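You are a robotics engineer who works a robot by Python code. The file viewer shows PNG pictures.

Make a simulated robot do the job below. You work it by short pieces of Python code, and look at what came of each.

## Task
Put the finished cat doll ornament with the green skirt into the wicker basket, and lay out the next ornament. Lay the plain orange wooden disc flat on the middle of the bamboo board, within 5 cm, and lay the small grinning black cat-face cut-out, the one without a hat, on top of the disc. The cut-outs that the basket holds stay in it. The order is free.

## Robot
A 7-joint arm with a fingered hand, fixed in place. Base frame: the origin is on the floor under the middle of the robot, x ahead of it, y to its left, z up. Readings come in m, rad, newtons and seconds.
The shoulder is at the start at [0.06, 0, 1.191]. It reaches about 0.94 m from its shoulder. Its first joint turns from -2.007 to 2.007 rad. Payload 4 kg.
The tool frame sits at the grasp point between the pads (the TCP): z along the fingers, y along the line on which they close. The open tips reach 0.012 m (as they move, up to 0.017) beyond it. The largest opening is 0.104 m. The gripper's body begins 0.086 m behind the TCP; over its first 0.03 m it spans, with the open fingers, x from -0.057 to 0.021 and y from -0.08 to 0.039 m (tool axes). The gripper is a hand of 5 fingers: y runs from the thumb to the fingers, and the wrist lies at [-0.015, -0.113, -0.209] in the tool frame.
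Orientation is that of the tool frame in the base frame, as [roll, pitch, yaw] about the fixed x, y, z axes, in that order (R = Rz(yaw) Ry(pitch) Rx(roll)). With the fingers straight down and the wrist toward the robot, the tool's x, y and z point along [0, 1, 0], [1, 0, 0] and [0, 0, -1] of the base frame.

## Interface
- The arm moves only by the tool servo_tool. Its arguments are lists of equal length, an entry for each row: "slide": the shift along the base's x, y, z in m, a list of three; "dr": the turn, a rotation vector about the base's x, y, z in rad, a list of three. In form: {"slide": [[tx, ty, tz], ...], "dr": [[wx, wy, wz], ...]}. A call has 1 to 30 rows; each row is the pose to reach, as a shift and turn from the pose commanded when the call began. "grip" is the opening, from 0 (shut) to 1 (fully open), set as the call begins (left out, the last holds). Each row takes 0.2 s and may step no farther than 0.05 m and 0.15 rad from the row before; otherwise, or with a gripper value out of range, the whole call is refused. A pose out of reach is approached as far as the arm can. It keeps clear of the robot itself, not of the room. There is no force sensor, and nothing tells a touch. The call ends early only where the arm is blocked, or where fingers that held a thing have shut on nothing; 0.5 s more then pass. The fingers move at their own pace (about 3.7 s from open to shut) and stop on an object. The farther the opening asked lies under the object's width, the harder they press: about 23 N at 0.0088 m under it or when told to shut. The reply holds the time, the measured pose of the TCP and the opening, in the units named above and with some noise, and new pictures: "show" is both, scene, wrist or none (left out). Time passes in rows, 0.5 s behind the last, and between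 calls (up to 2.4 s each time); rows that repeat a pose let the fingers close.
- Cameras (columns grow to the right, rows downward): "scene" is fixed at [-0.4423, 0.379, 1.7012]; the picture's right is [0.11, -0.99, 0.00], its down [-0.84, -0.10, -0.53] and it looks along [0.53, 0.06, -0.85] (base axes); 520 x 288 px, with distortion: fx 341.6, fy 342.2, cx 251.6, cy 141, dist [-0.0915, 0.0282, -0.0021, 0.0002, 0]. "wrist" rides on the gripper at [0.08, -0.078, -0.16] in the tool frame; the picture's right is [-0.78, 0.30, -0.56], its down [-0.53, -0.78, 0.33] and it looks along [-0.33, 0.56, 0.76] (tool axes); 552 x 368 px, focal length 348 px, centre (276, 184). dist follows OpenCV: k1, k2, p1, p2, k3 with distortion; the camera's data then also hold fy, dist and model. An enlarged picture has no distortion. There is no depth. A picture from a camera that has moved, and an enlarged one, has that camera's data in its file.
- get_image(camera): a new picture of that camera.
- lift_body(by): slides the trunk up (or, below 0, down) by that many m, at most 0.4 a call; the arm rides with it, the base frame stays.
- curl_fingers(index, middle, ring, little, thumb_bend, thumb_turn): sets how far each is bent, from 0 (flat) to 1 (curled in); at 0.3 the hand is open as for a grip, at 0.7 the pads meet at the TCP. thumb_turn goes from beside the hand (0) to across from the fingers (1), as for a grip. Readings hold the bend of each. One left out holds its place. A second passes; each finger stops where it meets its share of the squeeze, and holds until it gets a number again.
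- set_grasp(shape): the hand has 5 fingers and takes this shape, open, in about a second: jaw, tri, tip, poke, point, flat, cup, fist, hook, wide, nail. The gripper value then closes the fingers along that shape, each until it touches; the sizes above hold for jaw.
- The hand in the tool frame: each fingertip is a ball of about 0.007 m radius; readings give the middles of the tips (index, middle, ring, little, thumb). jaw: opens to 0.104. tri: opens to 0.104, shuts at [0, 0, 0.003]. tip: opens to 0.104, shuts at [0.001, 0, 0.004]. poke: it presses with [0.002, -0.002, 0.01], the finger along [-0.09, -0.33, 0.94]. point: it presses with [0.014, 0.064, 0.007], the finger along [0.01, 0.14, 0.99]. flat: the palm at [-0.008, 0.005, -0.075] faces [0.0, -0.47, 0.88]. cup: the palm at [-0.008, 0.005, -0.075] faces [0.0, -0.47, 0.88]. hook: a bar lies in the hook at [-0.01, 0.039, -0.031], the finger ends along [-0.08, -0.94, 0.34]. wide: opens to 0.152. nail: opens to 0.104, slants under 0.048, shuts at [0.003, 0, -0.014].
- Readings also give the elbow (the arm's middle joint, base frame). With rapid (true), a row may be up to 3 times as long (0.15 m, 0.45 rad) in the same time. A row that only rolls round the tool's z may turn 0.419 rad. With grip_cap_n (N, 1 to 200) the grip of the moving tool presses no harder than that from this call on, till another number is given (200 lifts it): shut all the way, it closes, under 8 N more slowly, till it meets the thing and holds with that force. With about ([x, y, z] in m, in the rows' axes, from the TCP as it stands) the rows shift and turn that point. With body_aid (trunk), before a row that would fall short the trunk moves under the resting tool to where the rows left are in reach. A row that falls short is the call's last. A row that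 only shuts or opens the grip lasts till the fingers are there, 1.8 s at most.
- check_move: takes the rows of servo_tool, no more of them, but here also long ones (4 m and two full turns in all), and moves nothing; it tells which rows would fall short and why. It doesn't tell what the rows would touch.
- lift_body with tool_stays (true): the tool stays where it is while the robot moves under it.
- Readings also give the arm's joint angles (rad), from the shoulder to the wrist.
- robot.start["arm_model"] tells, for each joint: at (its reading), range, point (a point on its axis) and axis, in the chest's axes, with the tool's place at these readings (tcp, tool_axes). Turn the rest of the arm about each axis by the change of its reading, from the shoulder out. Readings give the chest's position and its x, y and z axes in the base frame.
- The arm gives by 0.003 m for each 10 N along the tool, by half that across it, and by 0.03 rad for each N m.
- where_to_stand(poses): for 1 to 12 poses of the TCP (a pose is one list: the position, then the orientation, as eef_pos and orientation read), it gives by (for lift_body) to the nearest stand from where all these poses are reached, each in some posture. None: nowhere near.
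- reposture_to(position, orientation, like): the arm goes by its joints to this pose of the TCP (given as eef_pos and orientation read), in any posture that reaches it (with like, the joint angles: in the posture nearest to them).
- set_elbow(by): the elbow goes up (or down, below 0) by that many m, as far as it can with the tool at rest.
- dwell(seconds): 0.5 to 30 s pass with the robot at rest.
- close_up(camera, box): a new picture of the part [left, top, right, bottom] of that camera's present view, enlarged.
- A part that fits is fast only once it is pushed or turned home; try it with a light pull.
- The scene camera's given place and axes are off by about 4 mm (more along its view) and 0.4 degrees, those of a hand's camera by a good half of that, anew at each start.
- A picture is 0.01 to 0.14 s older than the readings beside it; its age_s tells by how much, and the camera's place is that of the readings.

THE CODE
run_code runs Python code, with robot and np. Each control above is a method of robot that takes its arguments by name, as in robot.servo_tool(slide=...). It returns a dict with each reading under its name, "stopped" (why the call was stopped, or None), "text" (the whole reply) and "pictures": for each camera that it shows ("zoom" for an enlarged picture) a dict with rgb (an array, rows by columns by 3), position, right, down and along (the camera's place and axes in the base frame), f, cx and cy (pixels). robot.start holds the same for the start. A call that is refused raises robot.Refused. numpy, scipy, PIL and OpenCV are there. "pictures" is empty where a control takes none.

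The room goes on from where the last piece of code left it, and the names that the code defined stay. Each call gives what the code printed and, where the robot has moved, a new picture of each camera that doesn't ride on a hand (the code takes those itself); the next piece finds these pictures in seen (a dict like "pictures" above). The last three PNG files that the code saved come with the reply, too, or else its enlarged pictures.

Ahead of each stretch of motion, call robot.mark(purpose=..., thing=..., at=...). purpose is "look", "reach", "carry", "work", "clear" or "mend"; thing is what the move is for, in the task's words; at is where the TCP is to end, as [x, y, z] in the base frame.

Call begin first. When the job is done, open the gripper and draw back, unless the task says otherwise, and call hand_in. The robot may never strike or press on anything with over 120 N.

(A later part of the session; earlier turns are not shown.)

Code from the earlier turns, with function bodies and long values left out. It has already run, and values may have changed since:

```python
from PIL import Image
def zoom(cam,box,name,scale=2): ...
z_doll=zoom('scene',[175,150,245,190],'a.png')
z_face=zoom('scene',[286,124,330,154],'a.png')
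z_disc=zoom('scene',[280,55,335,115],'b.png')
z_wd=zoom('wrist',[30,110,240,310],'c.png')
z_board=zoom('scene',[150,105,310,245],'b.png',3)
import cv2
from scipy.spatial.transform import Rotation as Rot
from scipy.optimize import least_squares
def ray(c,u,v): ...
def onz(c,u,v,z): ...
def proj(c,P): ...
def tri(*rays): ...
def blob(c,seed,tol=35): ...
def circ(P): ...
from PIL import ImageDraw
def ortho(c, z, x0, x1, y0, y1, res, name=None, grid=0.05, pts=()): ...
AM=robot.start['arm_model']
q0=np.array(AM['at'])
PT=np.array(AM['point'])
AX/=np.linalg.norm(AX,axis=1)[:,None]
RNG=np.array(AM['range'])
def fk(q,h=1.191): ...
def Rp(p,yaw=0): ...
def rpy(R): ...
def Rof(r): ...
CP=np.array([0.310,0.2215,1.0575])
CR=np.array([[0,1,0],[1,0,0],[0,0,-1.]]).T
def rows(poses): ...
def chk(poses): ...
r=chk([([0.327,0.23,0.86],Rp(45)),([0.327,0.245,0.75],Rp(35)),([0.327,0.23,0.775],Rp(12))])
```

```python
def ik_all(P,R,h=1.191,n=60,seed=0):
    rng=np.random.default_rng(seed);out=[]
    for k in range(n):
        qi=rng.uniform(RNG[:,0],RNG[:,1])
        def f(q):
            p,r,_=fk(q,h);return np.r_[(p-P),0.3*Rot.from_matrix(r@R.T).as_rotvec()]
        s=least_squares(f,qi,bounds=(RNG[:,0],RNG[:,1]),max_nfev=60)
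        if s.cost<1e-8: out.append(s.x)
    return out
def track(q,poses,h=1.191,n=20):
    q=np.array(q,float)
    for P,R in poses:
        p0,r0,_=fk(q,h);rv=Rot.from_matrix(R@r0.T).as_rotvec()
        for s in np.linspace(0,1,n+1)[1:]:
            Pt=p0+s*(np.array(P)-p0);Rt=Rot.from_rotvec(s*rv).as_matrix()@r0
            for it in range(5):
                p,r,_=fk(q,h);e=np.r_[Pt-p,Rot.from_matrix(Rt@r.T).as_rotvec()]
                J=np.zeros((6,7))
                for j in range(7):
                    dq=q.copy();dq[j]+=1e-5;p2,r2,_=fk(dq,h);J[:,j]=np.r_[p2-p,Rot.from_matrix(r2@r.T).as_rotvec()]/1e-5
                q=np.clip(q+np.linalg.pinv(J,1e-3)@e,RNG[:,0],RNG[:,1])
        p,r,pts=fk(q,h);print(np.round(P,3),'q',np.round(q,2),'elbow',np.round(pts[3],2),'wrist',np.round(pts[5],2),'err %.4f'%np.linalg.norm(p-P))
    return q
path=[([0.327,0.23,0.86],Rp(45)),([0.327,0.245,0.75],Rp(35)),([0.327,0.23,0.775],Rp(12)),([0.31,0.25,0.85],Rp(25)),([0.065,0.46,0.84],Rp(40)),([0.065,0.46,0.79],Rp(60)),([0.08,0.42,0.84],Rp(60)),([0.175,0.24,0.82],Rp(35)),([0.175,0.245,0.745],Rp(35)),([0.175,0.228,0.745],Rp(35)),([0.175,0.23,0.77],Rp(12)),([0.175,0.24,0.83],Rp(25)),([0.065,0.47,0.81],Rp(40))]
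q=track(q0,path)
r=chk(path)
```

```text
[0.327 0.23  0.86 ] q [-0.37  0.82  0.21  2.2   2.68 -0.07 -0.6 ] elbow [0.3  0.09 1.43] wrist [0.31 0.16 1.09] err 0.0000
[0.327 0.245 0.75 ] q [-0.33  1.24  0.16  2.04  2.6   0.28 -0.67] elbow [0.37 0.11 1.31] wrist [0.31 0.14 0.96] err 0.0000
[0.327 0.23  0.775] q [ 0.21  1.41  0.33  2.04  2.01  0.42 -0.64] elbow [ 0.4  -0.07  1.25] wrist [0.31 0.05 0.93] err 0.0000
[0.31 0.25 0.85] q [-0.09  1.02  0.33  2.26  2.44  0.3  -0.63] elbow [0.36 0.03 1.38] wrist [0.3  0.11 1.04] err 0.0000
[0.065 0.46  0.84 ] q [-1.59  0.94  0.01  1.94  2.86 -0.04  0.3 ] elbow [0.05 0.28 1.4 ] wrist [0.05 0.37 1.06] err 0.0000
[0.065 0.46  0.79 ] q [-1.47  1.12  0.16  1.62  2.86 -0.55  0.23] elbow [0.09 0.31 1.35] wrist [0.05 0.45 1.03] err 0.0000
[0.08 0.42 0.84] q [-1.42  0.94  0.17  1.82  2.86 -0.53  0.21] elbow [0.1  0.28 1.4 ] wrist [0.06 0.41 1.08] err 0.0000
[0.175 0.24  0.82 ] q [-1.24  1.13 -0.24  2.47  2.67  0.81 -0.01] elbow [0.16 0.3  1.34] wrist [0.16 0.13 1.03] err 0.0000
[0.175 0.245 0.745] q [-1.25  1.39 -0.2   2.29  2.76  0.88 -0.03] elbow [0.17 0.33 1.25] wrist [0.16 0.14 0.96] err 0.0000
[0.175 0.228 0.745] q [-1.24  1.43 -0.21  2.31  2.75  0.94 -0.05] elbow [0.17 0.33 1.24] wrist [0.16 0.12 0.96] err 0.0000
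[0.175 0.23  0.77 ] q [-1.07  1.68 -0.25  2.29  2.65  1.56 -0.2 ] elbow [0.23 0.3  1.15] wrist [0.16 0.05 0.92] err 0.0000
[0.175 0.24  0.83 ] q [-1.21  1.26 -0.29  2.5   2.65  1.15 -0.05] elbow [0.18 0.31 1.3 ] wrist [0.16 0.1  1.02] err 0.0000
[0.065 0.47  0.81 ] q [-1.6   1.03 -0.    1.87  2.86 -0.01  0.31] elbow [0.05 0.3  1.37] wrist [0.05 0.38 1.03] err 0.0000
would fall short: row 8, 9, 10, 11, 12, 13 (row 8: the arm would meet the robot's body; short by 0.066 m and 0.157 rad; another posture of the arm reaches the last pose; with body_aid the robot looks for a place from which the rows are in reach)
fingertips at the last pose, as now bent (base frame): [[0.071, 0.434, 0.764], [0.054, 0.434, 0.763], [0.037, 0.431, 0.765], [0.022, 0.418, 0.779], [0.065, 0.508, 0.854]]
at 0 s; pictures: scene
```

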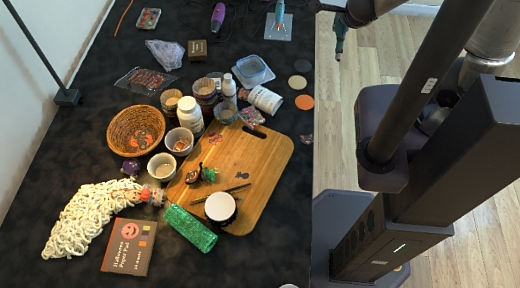

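```python
r=robot.get_image(camera='wrist');print(r.keys());print(r['text'])
r=robot.close_up(camera='wrist',box=[200,290,320,368]);print(r.keys());print(r['text'])
z4=zoom('scene',[297,131,315,147],'c.png',3)
```

```text
dict_keys(['stopped', 'text', 'taken', 'pictures'])
taken
dict_keys(['stopped', 'text', '4.60 times; it has an f, cx and cy of its own', 'pictures'])
4.60 times; it has an f, cx and cy of its own
c.png (289, 520, 3) {'f': 4940.7, 'cx': -528.4, 'cy': 173.2}
at 0 s; pictures: c.png
```

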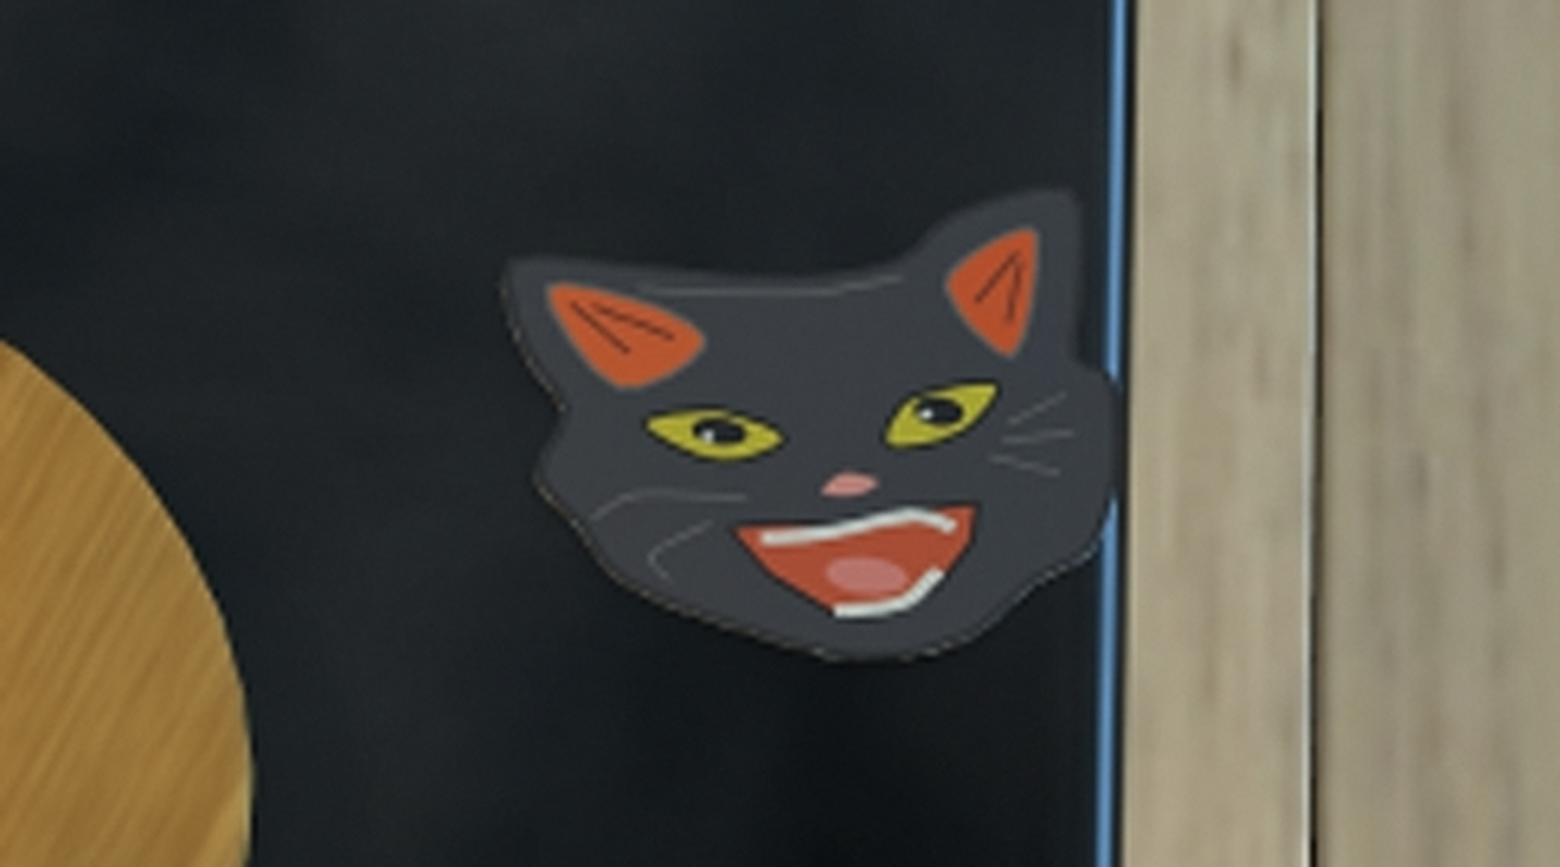

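```python
from scipy.interpolate import PchipInterpolator
LOG=[]
def plan(wps,n=None,vmax=0.04,wmax=0.125):
    Ps=[CP]+[np.array(P,float) for P,R in wps]; Rs=[CR]+[R for P,R in wps]
    V=[np.zeros(3)]+[Rot.from_matrix(R@CR.T).as_rotvec() for R in Rs[1:]]
    d=[max(np.linalg.norm(Ps[i+1]-Ps[i])/vmax,Rot.from_matrix(Rs[i+1]@Rs[i].T).magnitude()/wmax,1e-3) for i in range(len(wps))]
    s=np.r_[0,np.cumsum(d)];tot=s[-1];s/=tot
    f=PchipInterpolator(s,np.c_[np.array(Ps),np.array(V)])
    N=n or max(2,int(np.ceil(tot*1.25)))
    while True:
        v=np.minimum(np.minimum(np.arange(N)+0.6,np.arange(N)[::-1]+0.6),2.6);u=np.cumsum(v)/v.sum()
        X=f(np.clip(u,0,1));poses=[(x[:3],Rot.from_rotvec(x[3:]).as_matrix()@CR) for x in X]
        al=[(CP,CR)]+poses
        if all(np.linalg.norm(al[i+1][0]-al[i][0])<0.049 and Rot.from_matrix(al[i+1][1]@al[i][1].T).magnitude()<0.146 for i in range(N)):return poses
        N+=1
def tips(r): return np.array(r['eef_pos'])+np.array(r['fingertips'])@Rof(r).T
def rep(r):
    global LAST
    LAST=r;LOG.append((CP.copy(),CR.copy(),{k:v for k,v in r.items() if k!='pictures'}))
    print('t',r['clock'],'stopped',r['stopped'],'pos',r['eef_pos'],'err',np.array(r['eef_pos'])-CP,'rerr',Rot.from_matrix(Rof(r)@CR.T).as_rotvec())
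    print(' gap',r['finger_gap'],'bend',r['bend'],'q',r['joint angles'],'elbow',r['elbow'],'chest',r['chest position'])
    print(' tips tool',r['fingertips']);print(' tips base',tips(r).round(4).tolist())
def send(poses,**kw):
    global CP,CR
    r=robot.servo_tool(**rows(poses),**kw)
    CP,CR=np.array(poses[-1][0],float),poses[-1][1]
    rep(r)
    if r['stopped']:print(r['text'])
    return r
def go(wps,n=None,vmax=0.04,wmax=0.125,**kw): return send(plan(wps,n,vmax,wmax),**kw)
def wrist(name='w.png',s=2):
    c=robot.get_image(camera='wrist')['pictures']['wrist']
    Image.fromarray(c['rgb']).resize((552*s,368*s),Image.LANCZOS).save(name);return c
CP=np.array([0.3101,0.2215,1.0573])
tgt=[0.326,0.238,0.79]
ps=plan([(tgt,Rp(35))]);print(len(ps));c=chk(ps)
if 'every row is in reach' in c:
    robot.mark(purpose='reach',thing='plain orange wooden disc',at=[0.326,0.241,0.747])
    r=send(ps,grip=0.53)
    W1=wrist('a.png'); zs1=zoom('scene',[270,70,350,130],'b.png')
```

```text
18
every row is in reach
fingertips at the last pose, as now bent (base frame): [[0.332, 0.206, 0.741], [0.315, 0.206, 0.74], [0.298, 0.203, 0.742], [0.283, 0.189, 0.755], [0.326, 0.272, 0.838]]
t 5.0 stopped None pos [0.3258, 0.2357, 0.7899] err [-0.0002 -0.0023 -0.0001] rerr [-0.0003 -0.002   0.001 ]
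 gap 0.0542 bend [0.49, 0.49, 0.49, 0.49, 0.5, 1.0] q [-0.438, 1.094, 0.038, 2.136, 2.307, 0.337, -0.295] elbow [0.3445, 0.1338, 1.3531] chest [0.0009, 0.0014, 1.1915]
 tips tool [[0.0065, 0.034, 0.0044], [-0.0118, 0.0344, 0.0041], [-0.0272, 0.0348, -0.0002], [-0.0438, 0.0368, -0.0112], [-0.0007, -0.0358, 0.0029]]
 tips base [[0.3324, 0.2198, 0.7595], [0.3141, 0.2193, 0.7594], [0.2987, 0.2155, 0.7615], [0.2821, 0.2054, 0.7661], [0.325, 0.2586, 0.8176]]
b.png (289, 520, 3) {'f': 1630.0, 'cx': -21.1, 'cy': 341.4}
at 5 s; pictures: scene, a.png, b.png
```

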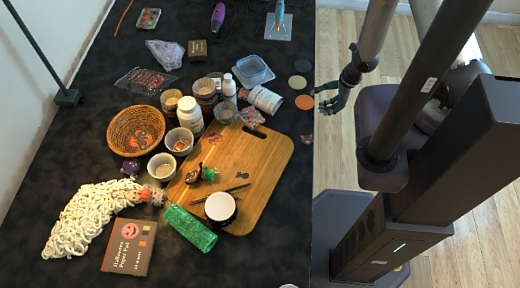

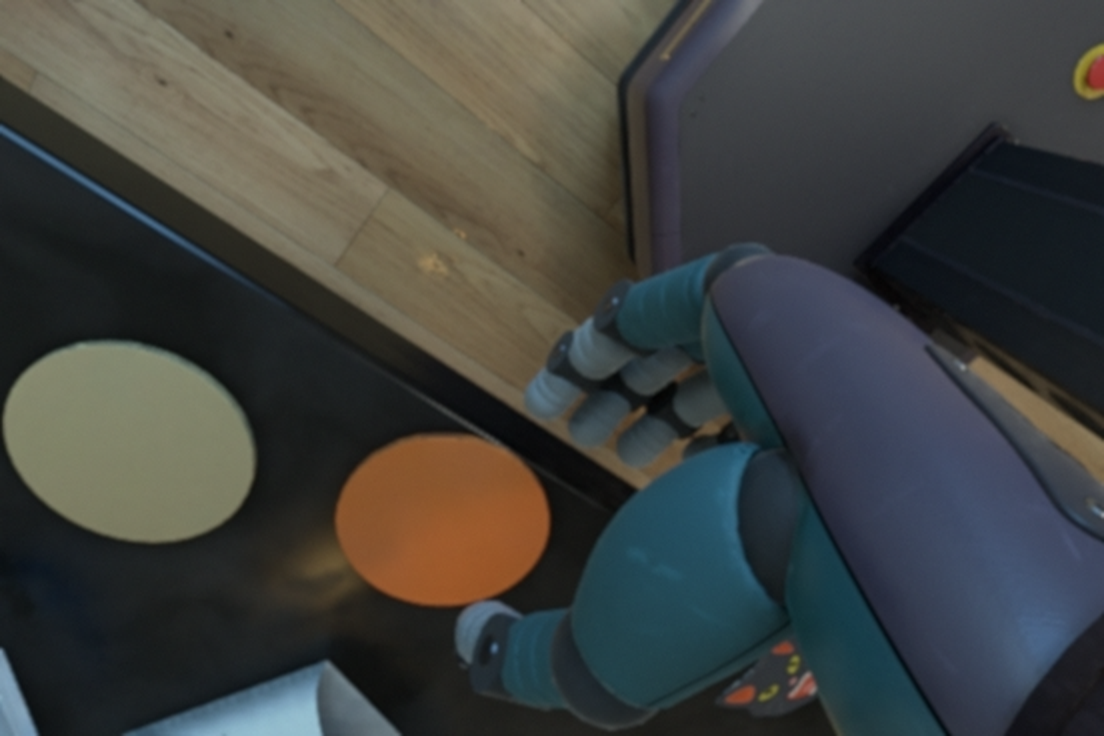

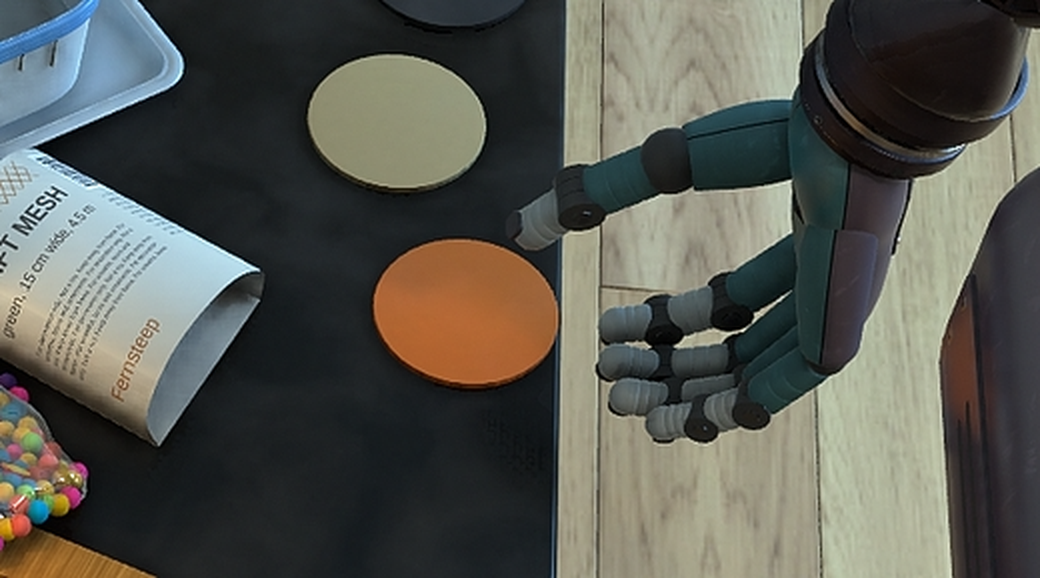

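```python
CP=CP+np.array([-0.0001,-0.0017,0.0002])
def overlay(c,pts,name,s=2,rad=0.007):
    I=Image.fromarray(c['rgb']);I=I.resize((I.width*s,I.height*s),Image.LANCZOS);d=ImageDraw.Draw(I)
    for P in pts:
        u,v=proj(c,P);Z=(np.array(P)-c['position'])@c['along'];rr=rad*c['f']/Z*s
        u,v=u*s,v*s
        d.ellipse([u-rr,v-rr,u+rr,v+rr],outline=(255,0,0));d.point([u,v],fill=(255,255,0))
    I.save(name)
T1=tips(r)
zs1b=zoom('scene',[294,86,336,116],'b.png');overlay(zs1b,T1,'b.png',3)
zw1=zoom('wrist',[150,170,350,350],'a.png');overlay(zw1,T1,'a.png',2)
zw1t=zoom('wrist',[0,150,150,290],'c.png')
print(W1['position'],Rof(r).T@(W1['position']-np.array(r['eef_pos'])))
```

```text
b.png (289, 520, 3) {'f': 3260.0, 'cx': -348.0, 'cy': 526.9}
a.png (368, 552, 3) {'f': 710.4, 'cx': 329.2, 'cy': 28.6}
c.png (368, 552, 3) {'f': 913.4, 'cx': 725.5, 'cy': 89.4}
[0.4061 0.1495 0.9452] [ 0.0805 -0.0775 -0.1597]
at 5 s; pictures: b.png, a.png, c.png
```

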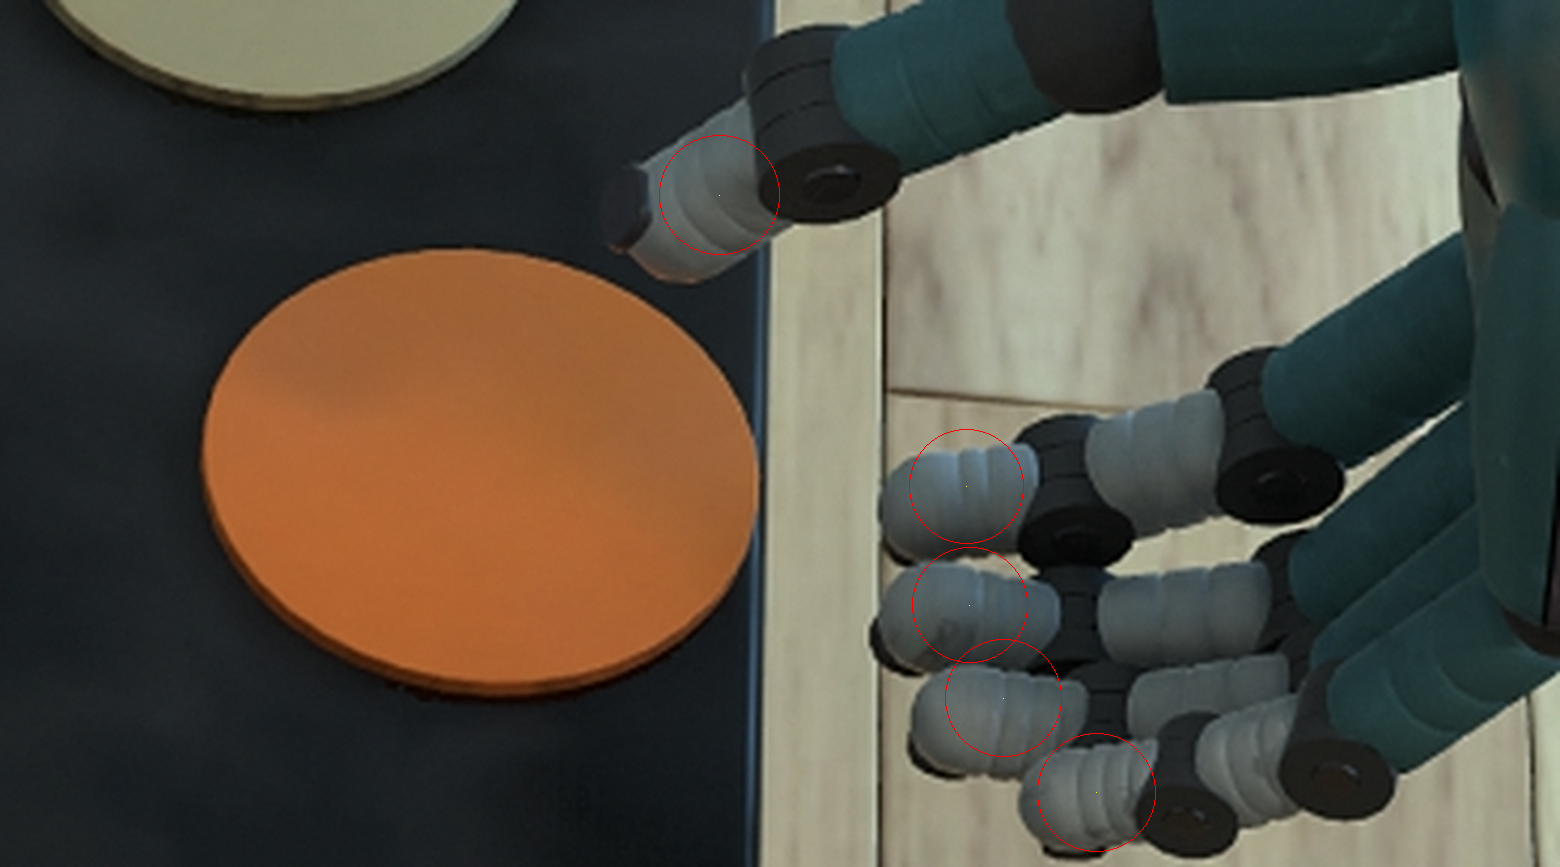

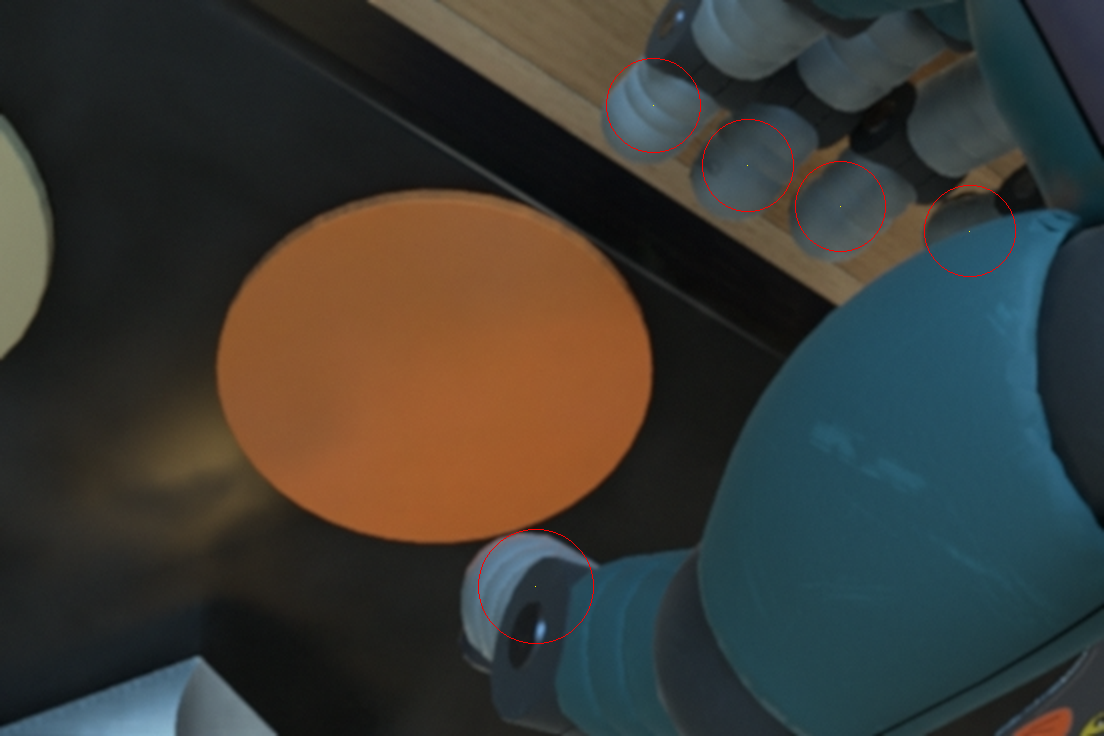

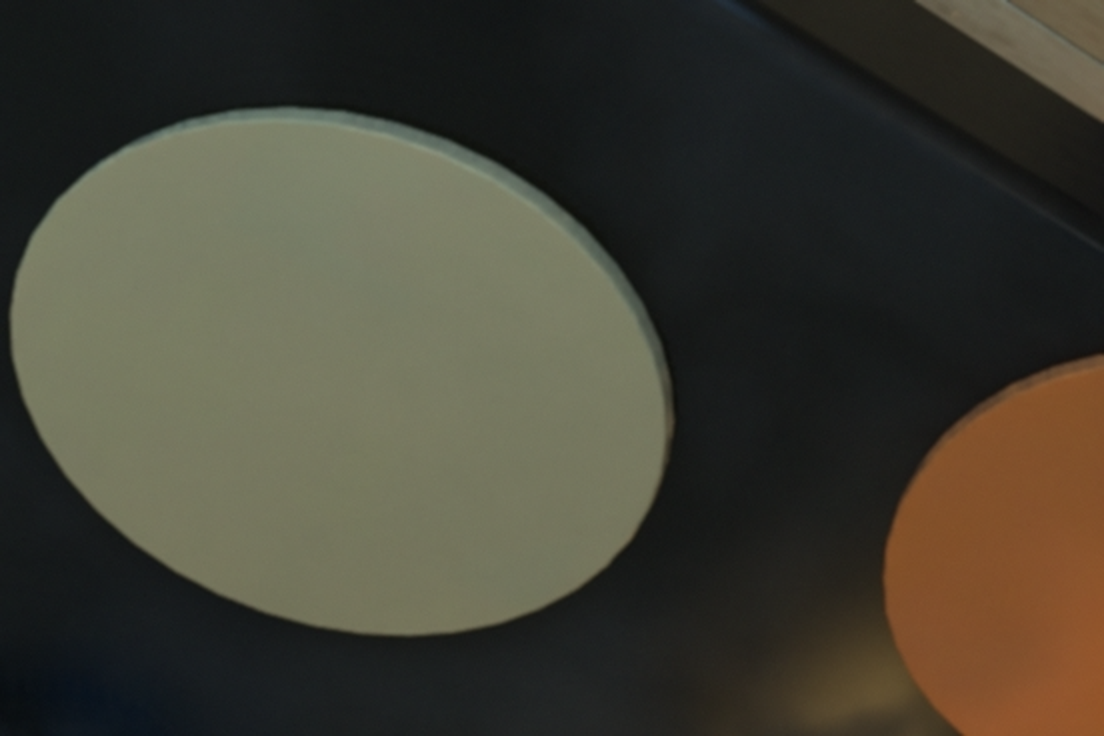

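```python
def corr(c,x):
    B=np.array([c['right'],c['down'],c['along']]).T
    U,_,Vt=np.linalg.svd(B);B=U@Vt
    B2=B@Rot.from_rotvec(x[3:6]).as_matrix();d=dict(c)
    d['position']=c['position']+B@x[:3];d['right'],d['down'],d['along']=B2.T
    return d
def edge_pts(c,center,chan,n=48,rmax=200,frac=0.5):
    # sub-pixel outline along rays from center (pixel centres at +0.5)
    im=cv2.GaussianBlur(chan(c['rgb'].astype(np.float32)),(0,0),0.7);out=[]
    for a in np.linspace(0,2*np.pi,n,endpoint=False):
        t=np.arange(5,rmax,0.25);u=center[0]+t*np.cos(a);v=center[1]+t*np.sin(a)
        ok=(u>1)&(v>1)&(u<im.shape[1]-2)&(v<im.shape[0]-2);u,v=u[ok],v[ok]
        val=cv2.remap(im,u.astype(np.float32)[None],v.astype(np.float32)[None],cv2.INTER_LINEAR)[0]
        k=np.where(val<frac*np.median(val[:60]))[0]
        if len(k):out.append((u[k[0]]+0.5,v[k[0]]+0.5))
    return np.array(out)
org=lambda im:im[...,0]-im[...,2]
lum=lambda im:im[...,0]-25
OBS_D=[('s',z_disc,0,edge_pts(z_disc,(245,227),org)),('s',z_disc,1,edge_pts(z_disc,(211,132),lum)),
       ('w',z_wd,0,edge_pts(z_wd,(181,281),org)),('w',z_wd,1,edge_pts(z_wd,(217,145),lum)),
       ('w',zw1,0,edge_pts(zw1,(217,183),org)),('w',zw1t,1,edge_pts(zw1t,(170,185),lum))]
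OBS_P=[('s',zs1b,T1[0],(937/3,508/3)),('s',zs1b,T1[1],(937/3,618/3)),('s',zs1b,T1[2],(969/3,722/3)),('s',zs1b,T1[4],(685/3,218/3)),
       ('w',zw1,T1[0],(648/2,113/2)),('w',zw1,T1[1],(740/2,173/2)),('w',zw1,T1[2],(836/2,215/2)),('w',zw1,T1[4],(525/2,596/2))]
def sil(c,C,rad,th):
    a=np.linspace(0,2*np.pi,180,endpoint=False);ring=np.c_[C[0]+rad*np.cos(a),C[1]+rad*np.sin(a),np.full(180,C[2])]
    uv=np.r_[proj(c,ring),proj(c,ring-[0,0,th])];return uv
def sup_res(uv,pts):
    a=np.linspace(0,2*np.pi,16,endpoint=False);D=np.c_[np.cos(a),np.sin(a)]
    (cx,cy),(A,B),ang=cv2.fitEllipse(pts.astype(np.float32));ang=np.radians(ang)
    e1=np.array([np.cos(ang),np.sin(ang)]);e2=np.array([-np.sin(ang),np.cos(ang)])
    h=D@[cx,cy]+np.sqrt((A/2*D@e1)**2+(B/2*D@e2)**2)
    return (uv@D.T).max(0)-h
def res(x):
    X={'s':x[:6],'w':x[6:12]};o=[x[:3]/[.003,.003,.005],x[3:6]/0.005,x[6:9]/[.0015,.0015,.0025],x[9:12]/0.003]
    C=[np.r_[x[12:14],x[16]],np.r_[x[14:16],x[16]]]
    for k,c,i,pts in OBS_D:
        cc=corr(c,X[k]);Z=(C[i]-cc['position'])@cc['along']
        o.append(sup_res(sil(cc,C[i],x[17],x[18]),pts)*Z/c['f']/0.0012)
    for k,c,P,uv in OBS_P:
        cc=corr(c,X[k]);Z=(P-cc['position'])@cc['along'];o.append((proj(cc,P)-uv)*Z/c['f']/0.0007)
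    return np.concatenate(o)
s=least_squares(res,np.r_[np.zeros(12),0.326,0.277,0.415,0.305,0.764,0.0337,0.003],x_scale=0.001,diff_step=None)
cov=np.linalg.inv(s.jac.T@s.jac);print(s.x,s.cost);print(np.sqrt(np.diag(cov)))
XS,XW=s.x[:6],s.x[6:12]
for uv in [(300,70),(400,117),(500,180),(700,305)]: print('edge',onz(corr(zw1,XW),uv[0]/2,uv[1]/2,s.x[16]-0.004))
for uv in [(773,100),(762,800)]: print('edge s',onz(corr(zs1b,XS),uv[0]/3,uv[1]/3,s.x[16]-0.004))
for uv in [(1132,100),(1121,800),(850,470),(1120,430)]: print('edge f',onz(corr(z4,XS),uv[0]/3,uv[1]/3,s.x[16]-0.003))
```

```text
[ 0.0006 -0.0004 -0.0013  0.0018  0.0024  0.0011  0.0012 -0.0003  0.0013  0.0047 -0.0002  0.0037  0.3302  0.2754  0.4203  0.3042  0.7628  0.0342
  0.0008] 6.257587676044732
[0.0026 0.0026 0.0042 0.0022 0.0022 0.0039 0.0005 0.0006 0.001  0.0021 0.002  0.0022 0.0004 0.0004 0.0005 0.0005 0.0007 0.0002 0.001 ]
edge [0.3766 0.2437 0.7588]
edge [0.3609 0.2417 0.7588]
edge [0.3428 0.2418 0.7588]
edge [0.3035 0.242  0.7588]
edge s [0.3964 0.24   0.7588]
edge s [0.2856 0.24   0.7588]
edge f [0.2113 0.2407 0.7598]
edge f [0.1482 0.2406 0.7598]
edge f [0.1751 0.2613 0.7598]
edge f [0.181  0.2411 0.7598]
at 5 s; pictures: none, as the robot has not moved
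```

```python
tb0=robot.close_up(camera='wrist',box=[205,280,315,360])['pictures']['zoom']
r=go([([0.3305,0.2422,0.757],Rp(35)),([0.3305,0.2426,0.7424],Rp(35))],n=7)
tb1=zoom('wrist',[205,280,315,360],'a.png')
zs2=zoom('scene',[294,86,336,116],'b.png');overlay(corr(zs2,XS),tips(r),'b.png',3)
Image.fromarray(np.vstack([tb0['rgb'],tb1['rgb']])).resize((828,1104)).save('a.png')
```

```text
t 6.9 stopped None pos [0.3296, 0.2428, 0.7434] err [-0.0009  0.0002  0.001 ] rerr [-0.0003 -0.002   0.001 ]
 gap 0.0543 bend [0.49, 0.49, 0.49, 0.49, 0.5, 1.0] q [-0.483, 1.243, 0.003, 2.025, 2.347, 0.389, -0.309] elbow [0.352, 0.1585, 1.3043] chest [0.001, 0.0014, 1.1915]
 tips tool [[0.0065, 0.034, 0.0044], [-0.0118, 0.0344, 0.0041], [-0.0272, 0.0348, -0.0002], [-0.0438, 0.0368, -0.0112], [-0.0007, -0.0358, 0.0029]]
 tips base [[0.3362, 0.2269, 0.713], [0.3179, 0.2264, 0.7129], [0.3025, 0.2226, 0.715], [0.2859, 0.2125, 0.7196], [0.3288, 0.2657, 0.7711]]
a.png (368, 552, 3) {'f': 1598.4, 'cx': 349.6, 'cy': -441.6}
b.png (289, 520, 3) {'f': 3260.0, 'cx': -348.0, 'cy': 526.9}
at 7 s; pictures: scene, b.png, a.png
```

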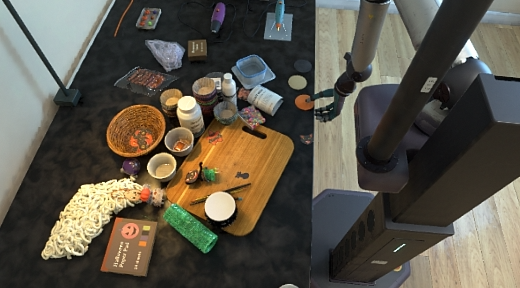

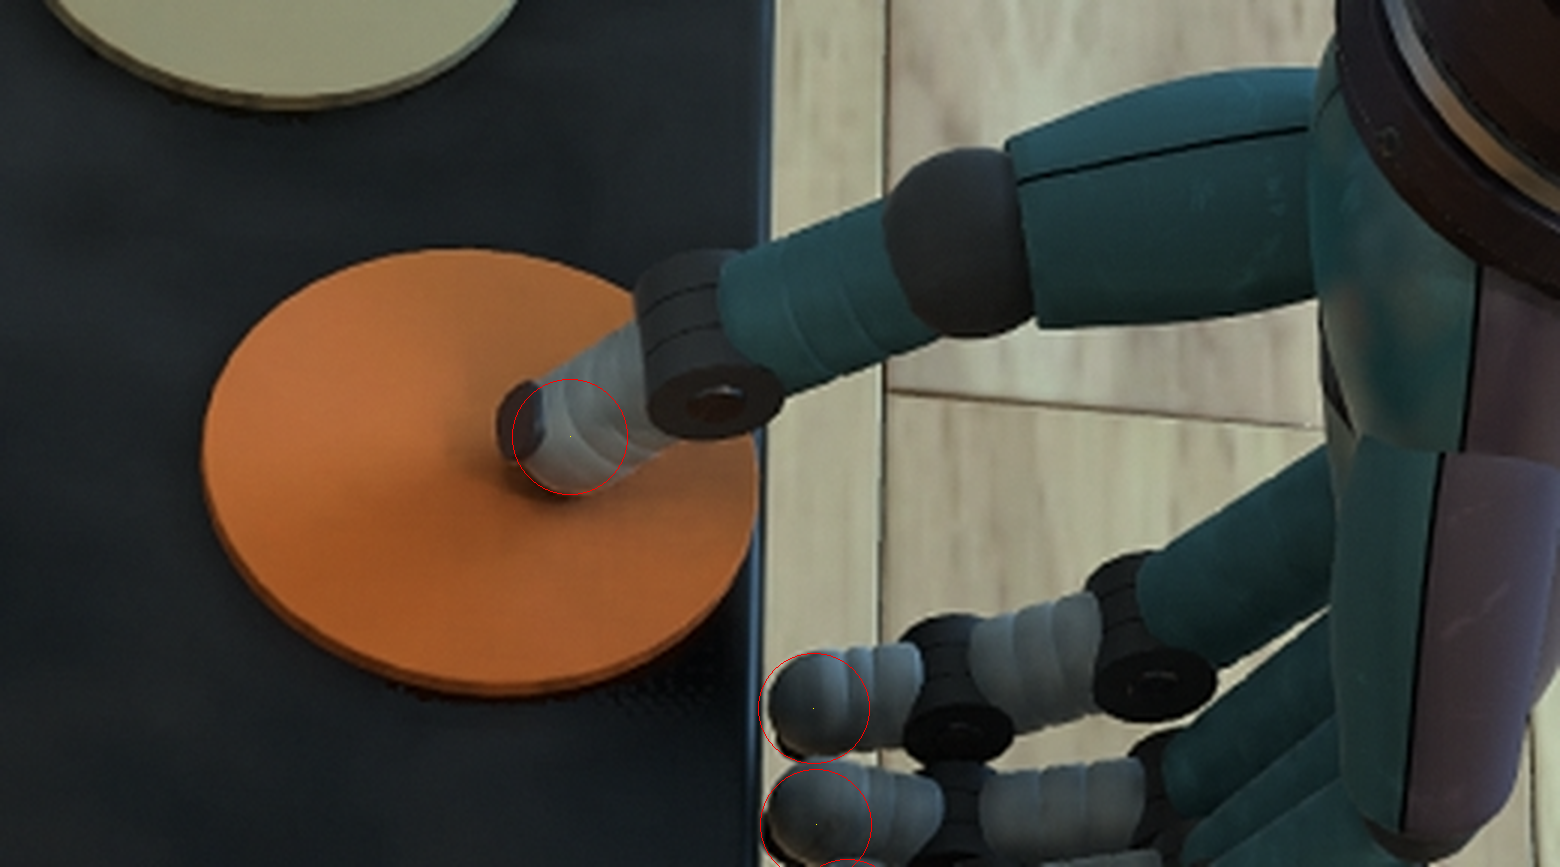

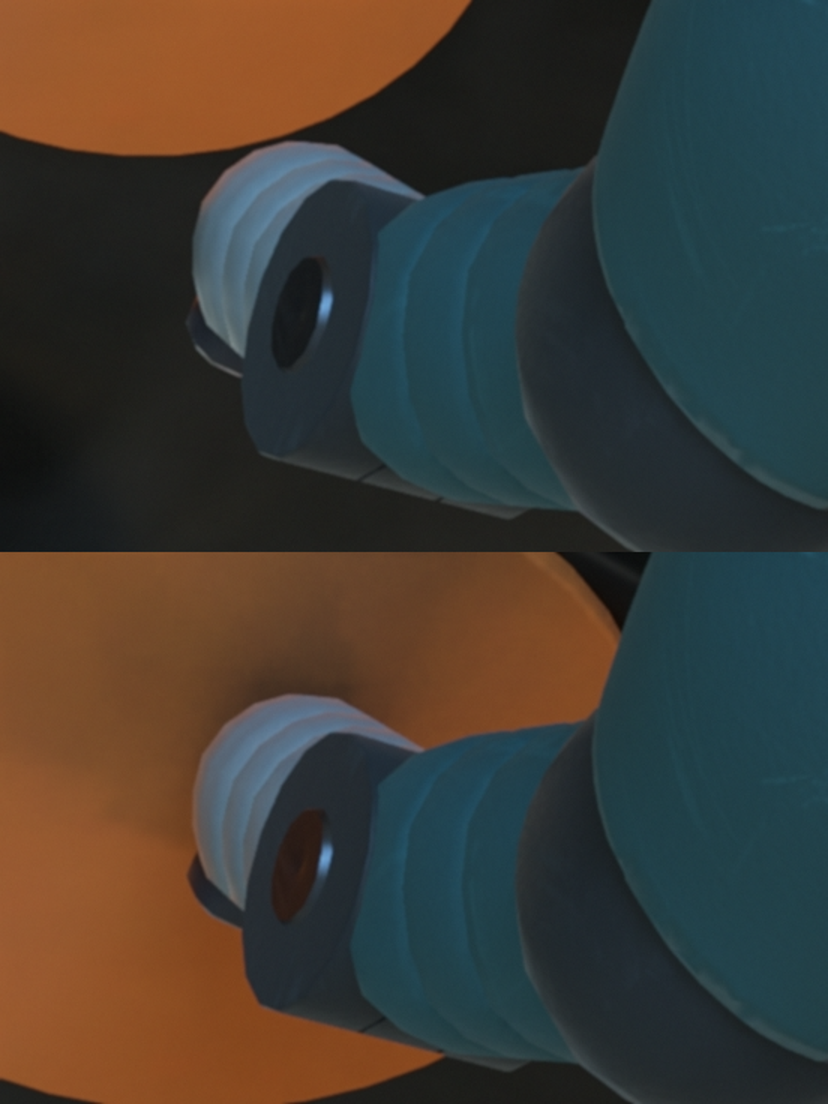

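```python
r=go([([0.3308,0.2426,0.7404],Rp(35))],n=2)
tb2=zoom('wrist',[205,280,315,360],'a.png')
Image.fromarray(np.vstack([tb1['rgb'],tb2['rgb']])).resize((828,1104)).save('a.png')
def shift(a,b,box):
    x0,y0,x1,y1=box;g=lambda c:cv2.cvtColor(c['rgb'],cv2.COLOR_RGB2GRAY)[y0:y1,x0:x1].astype(np.float32)
    M=np.eye(2,3,dtype=np.float32);_,M=cv2.findTransformECC(g(a),g(b),M,cv2.MOTION_TRANSLATION);return M[:,2]
print(shift(tb1,tb2,(150,120,260,260)))
```

```text
t 7.5 stopped None pos [0.3301, 0.242, 0.7411] err [-0.0007 -0.0006  0.0007] rerr [-0.0003 -0.002  -0.    ]
 gap 0.0549 bend [0.49, 0.49, 0.49, 0.49, 0.49, 1.0] q [-0.487, 1.25, 0.002, 2.021, 2.349, 0.391, -0.311] elbow [0.3539, 0.1568, 1.3047] chest [0.0009, 0.0014, 1.1915]
 tips tool [[0.0065, 0.034, 0.0044], [-0.0118, 0.0344, 0.0041], [-0.0272, 0.0348, -0.0002], [-0.0438, 0.0368, -0.0112], [0.0001, -0.0362, 0.0037]]
 tips base [[0.3367, 0.2261, 0.7107], [0.3184, 0.2256, 0.7106], [0.303, 0.2219, 0.7127], [0.2863, 0.2117, 0.7173], [0.3301, 0.2658, 0.7686]]
a.png (368, 552, 3) {'f': 1598.4, 'cx': 349.6, 'cy': -441.6}
[-2.3107  6.7601]
at 8 s; pictures: scene, a.png
```

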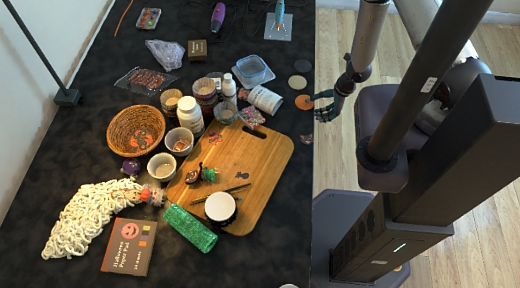

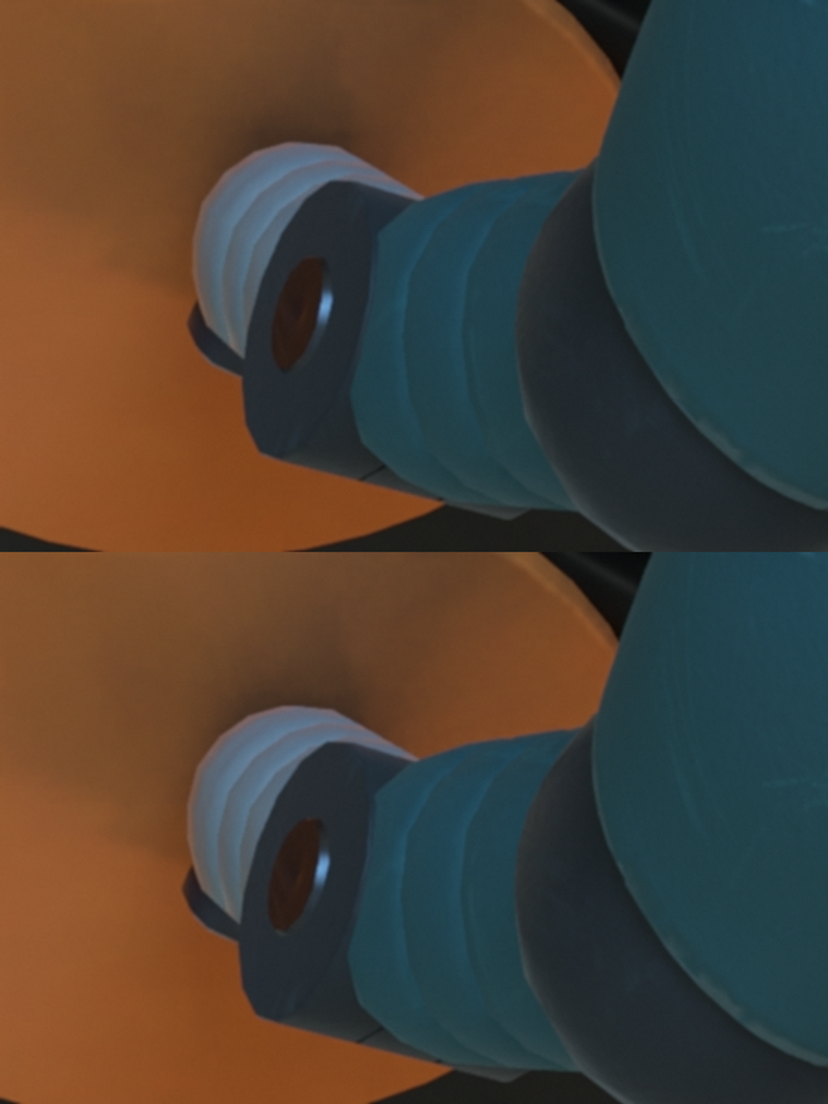

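```python
robot.mark(purpose='work',thing='plain orange wooden disc',at=[0.3308,0.2246,0.7404])
r=go([([0.3308,0.2246,0.7404],Rp(35))],n=6)
tb3=zoom('wrist',[205,280,315,360],'a.png');print(shift(tb1,tb3,(150,120,260,260)))
zs3=zoom('scene',[294,86,336,122],'b.png');overlay(corr(zs3,XS),tips(r),'b.png',3)
W2=wrist('a.png')
def disc_from(c,X,z,guess):
    cc=corr(c,X);ctr=proj(cc,np.r_[guess,z]);pts=edge_pts(c,ctr,org,n=90,frac=0.4)
    P=np.array([onz(cc,u,v,z) for u,v in pts])[:,:2]
    s=least_squares(lambda x:np.linalg.norm(P-x,axis=1)-0.0338,guess,loss='cauchy',f_scale=0.0006);return s.x
print(disc_from(zs3,XS,0.762,[0.33,0.265]),disc_from(W2,XW,0.762,[0.335,0.25]))
```

```text
t 9.2 stopped None pos [0.3315, 0.2252, 0.7404] err [0.0007 0.0006 0.    ] rerr [ 0.0007 -0.001   0.    ]
 gap 0.0548 bend [0.49, 0.49, 0.49, 0.49, 0.49, 1.0] q [-0.454, 1.253, -0.021, 2.04, 2.321, 0.421, -0.325] elbow [0.3579, 0.1454, 1.3013] chest [0.0009, 0.0014, 1.1915]
 tips tool [[0.0065, 0.034, 0.0044], [-0.0118, 0.0344, 0.0041], [-0.0272, 0.0348, -0.0002], [-0.0438, 0.0368, -0.0112], [-0.0006, -0.0361, 0.0034]]
 tips base [[0.338, 0.2093, 0.71], [0.3197, 0.2088, 0.7098], [0.3043, 0.2051, 0.712], [0.2877, 0.1949, 0.7166], [0.3309, 0.2487, 0.768]]
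a.png (368, 552, 3) {'f': 1598.4, 'cx': 349.6, 'cy': -441.6}
[-4.337   0.8567]
b.png (289, 520, 3) {'f': 2724.6, 'cx': -248.1, 'cy': 440.3}
[0.3291 0.2688] [0.3282 0.2859]
at 9 s; pictures: scene, b.png, a.png
```

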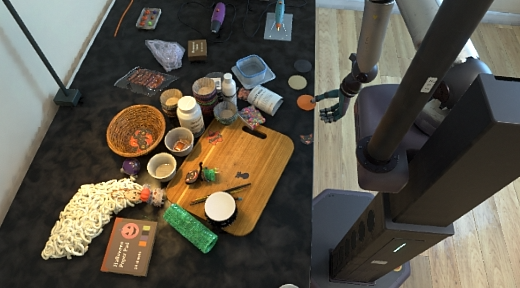

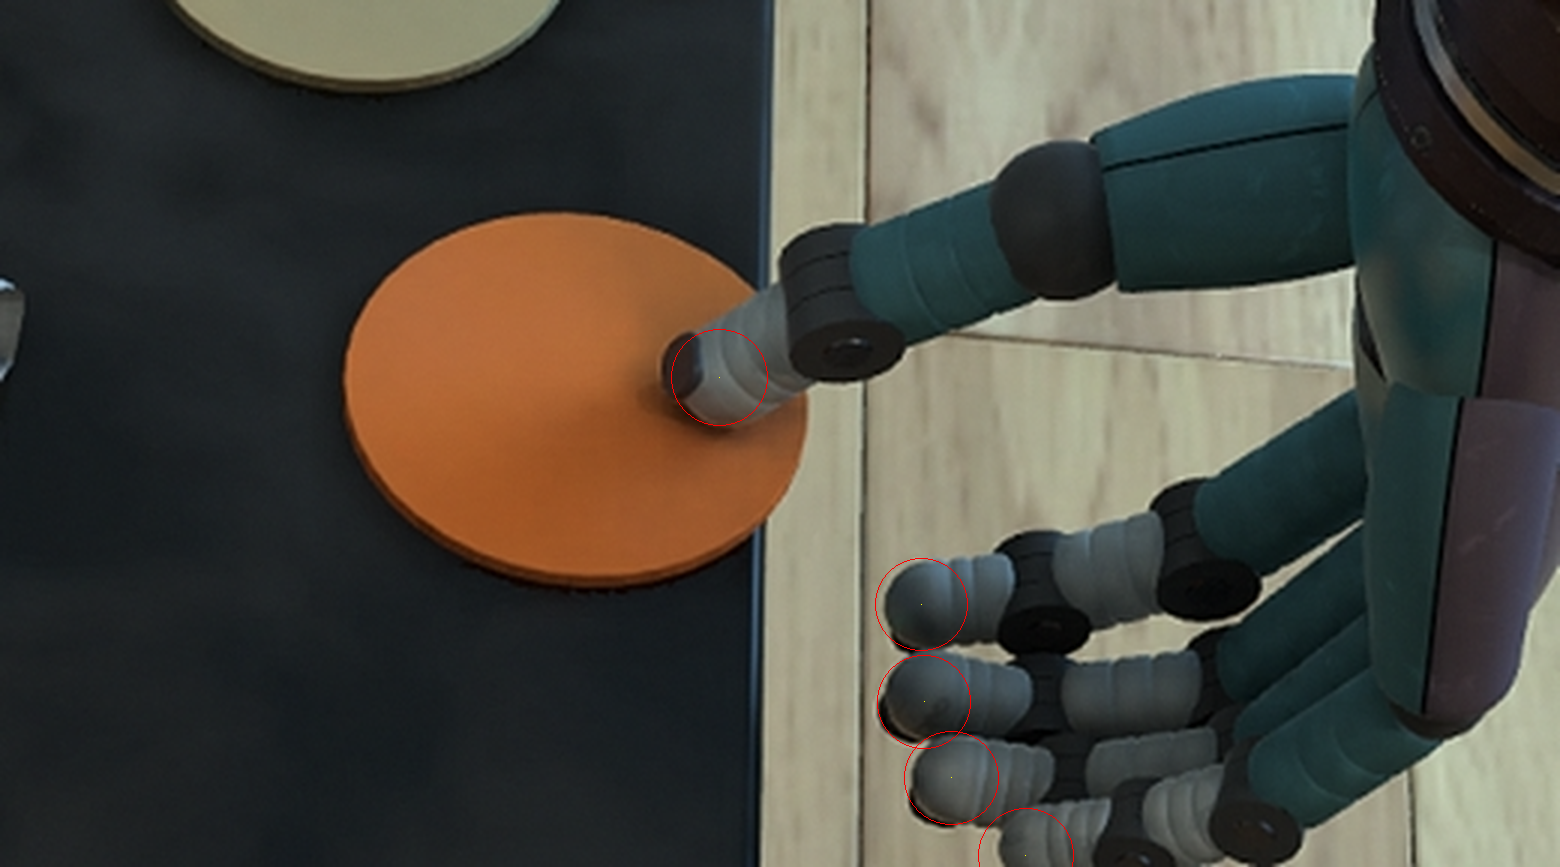

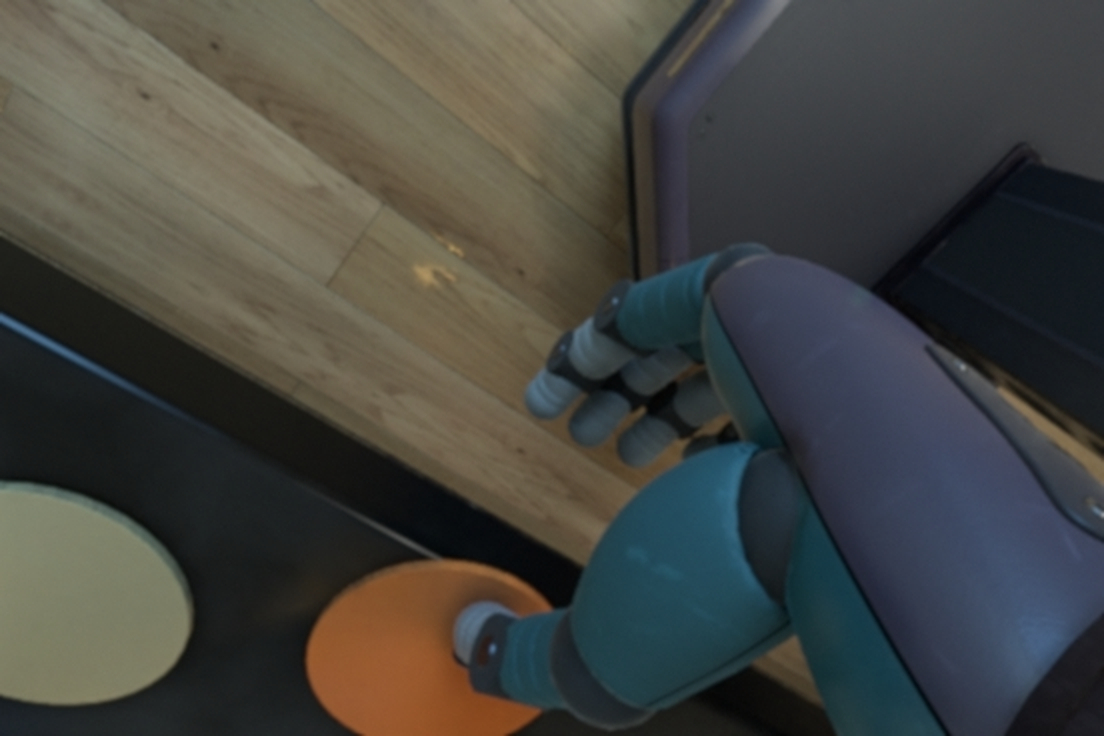

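```python
TH=np.array([-0.0004,-0.0357,0.003])
def at(pt,tool_pt,R): return (np.array(pt)-R@np.array(tool_pt),R)
th=CP+CR@TH;print(th)
robot.mark(purpose='mend',thing='plain orange wooden disc',at=at([0.330,0.277,0.7663],TH,Rp(44))[0].tolist())
r=go([at([0.3304,0.251,0.775],TH,Rp(35)),at([0.330,0.274,0.776],TH,Rp(43)),at([0.330,0.277,0.7663],TH,Rp(44))],n=8)
tb4=zoom('wrist',[205,280,315,360],'a.png');print(shift(tb1,tb4,(150,120,260,260)))
zs3=zoom('scene',[294,86,336,122],'b.png');print(disc_from(zs3,XS,0.762,[0.32,0.262]))
robot.mark(purpose='work',thing='plain orange wooden disc',at=(CP+[0,-0.014,0]).tolist())
r=go([(CP+[0,-0.014,0],CR)],n=3)
tb5=zoom('wrist',[205,280,315,360],'a.png');print(shift(tb1,tb5,(150,120,260,260)))
zs3=zoom('scene',[294,86,336,122],'b.png');overlay(corr(zs3,XS),tips(r),'b.png',3);print(disc_from(zs3,XS,0.762,[0.32,0.268]))
Image.fromarray(np.vstack([tb4['rgb'],tb5['rgb']])).resize((828,1104)).save('a.png')
```

```text
[0.3304 0.2475 0.7679]
t 11.3 stopped None pos [0.3304, 0.249, 0.7446] err [ 0.     -0.001   0.0019] rerr [ 0.0017 -0.001  -0.003 ]
 gap 0.0553 bend [0.49, 0.49, 0.49, 0.49, 0.49, 1.0] q [-0.602, 1.19, 0.003, 1.998, 2.402, 0.19, -0.227] elbow [0.3272, 0.1874, 1.3197] chest [0.0007, 0.0014, 1.1916]
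 tips tool [[0.0065, 0.034, 0.0044], [-0.0118, 0.0344, 0.0041], [-0.0272, 0.0348, -0.0002], [-0.0438, 0.0368, -0.0112], [0.0004, -0.0367, 0.0033]]
 tips base [[0.3369, 0.2286, 0.7171], [0.3186, 0.2281, 0.717], [0.3032, 0.2248, 0.7196], [0.2865, 0.2155, 0.7258], [0.3309, 0.2768, 0.7688]]
a.png (368, 552, 3) {'f': 1598.4, 'cx': 349.6, 'cy': -441.6}
[-6.2161  8.0372]
b.png (289, 520, 3) {'f': 2724.6, 'cx': -248.1, 'cy': 440.3}
[0.3289 0.2687]
t 12.4 stopped None pos [0.3305, 0.2374, 0.7435] err [0.0001 0.0014 0.0008] rerr [ 0.0077 -0.     -0.002 ]
 gap 0.0559 bend [0.49, 0.49, 0.49, 0.49, 0.49, 1.0] q [-0.588, 1.194, -0.016, 2.016, 2.386, 0.222, -0.236] elbow [0.3313, 0.1816, 1.3188] chest [0.0007, 0.0016, 1.1916]
 tips tool [[0.0065, 0.034, 0.0044], [-0.0118, 0.0344, 0.0041], [-0.0272, 0.0348, -0.0002], [-0.0438, 0.0368, -0.0112], [0.0004, -0.0367, 0.0033]]
 tips base [[0.337, 0.2171, 0.7158], [0.3187, 0.2167, 0.7157], [0.3033, 0.2133, 0.7184], [0.2866, 0.204, 0.7245], [0.331, 0.2651, 0.7678]]
a.png (368, 552, 3) {'f': 1598.4, 'cx': 349.6, 'cy': -441.6}
[-7.4154 11.5125]
b.png (289, 520, 3) {'f': 2724.6, 'cx': -248.1, 'cy': 440.3}
[0.329  0.2667]
at 12 s; pictures: scene, b.png, a.png
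```

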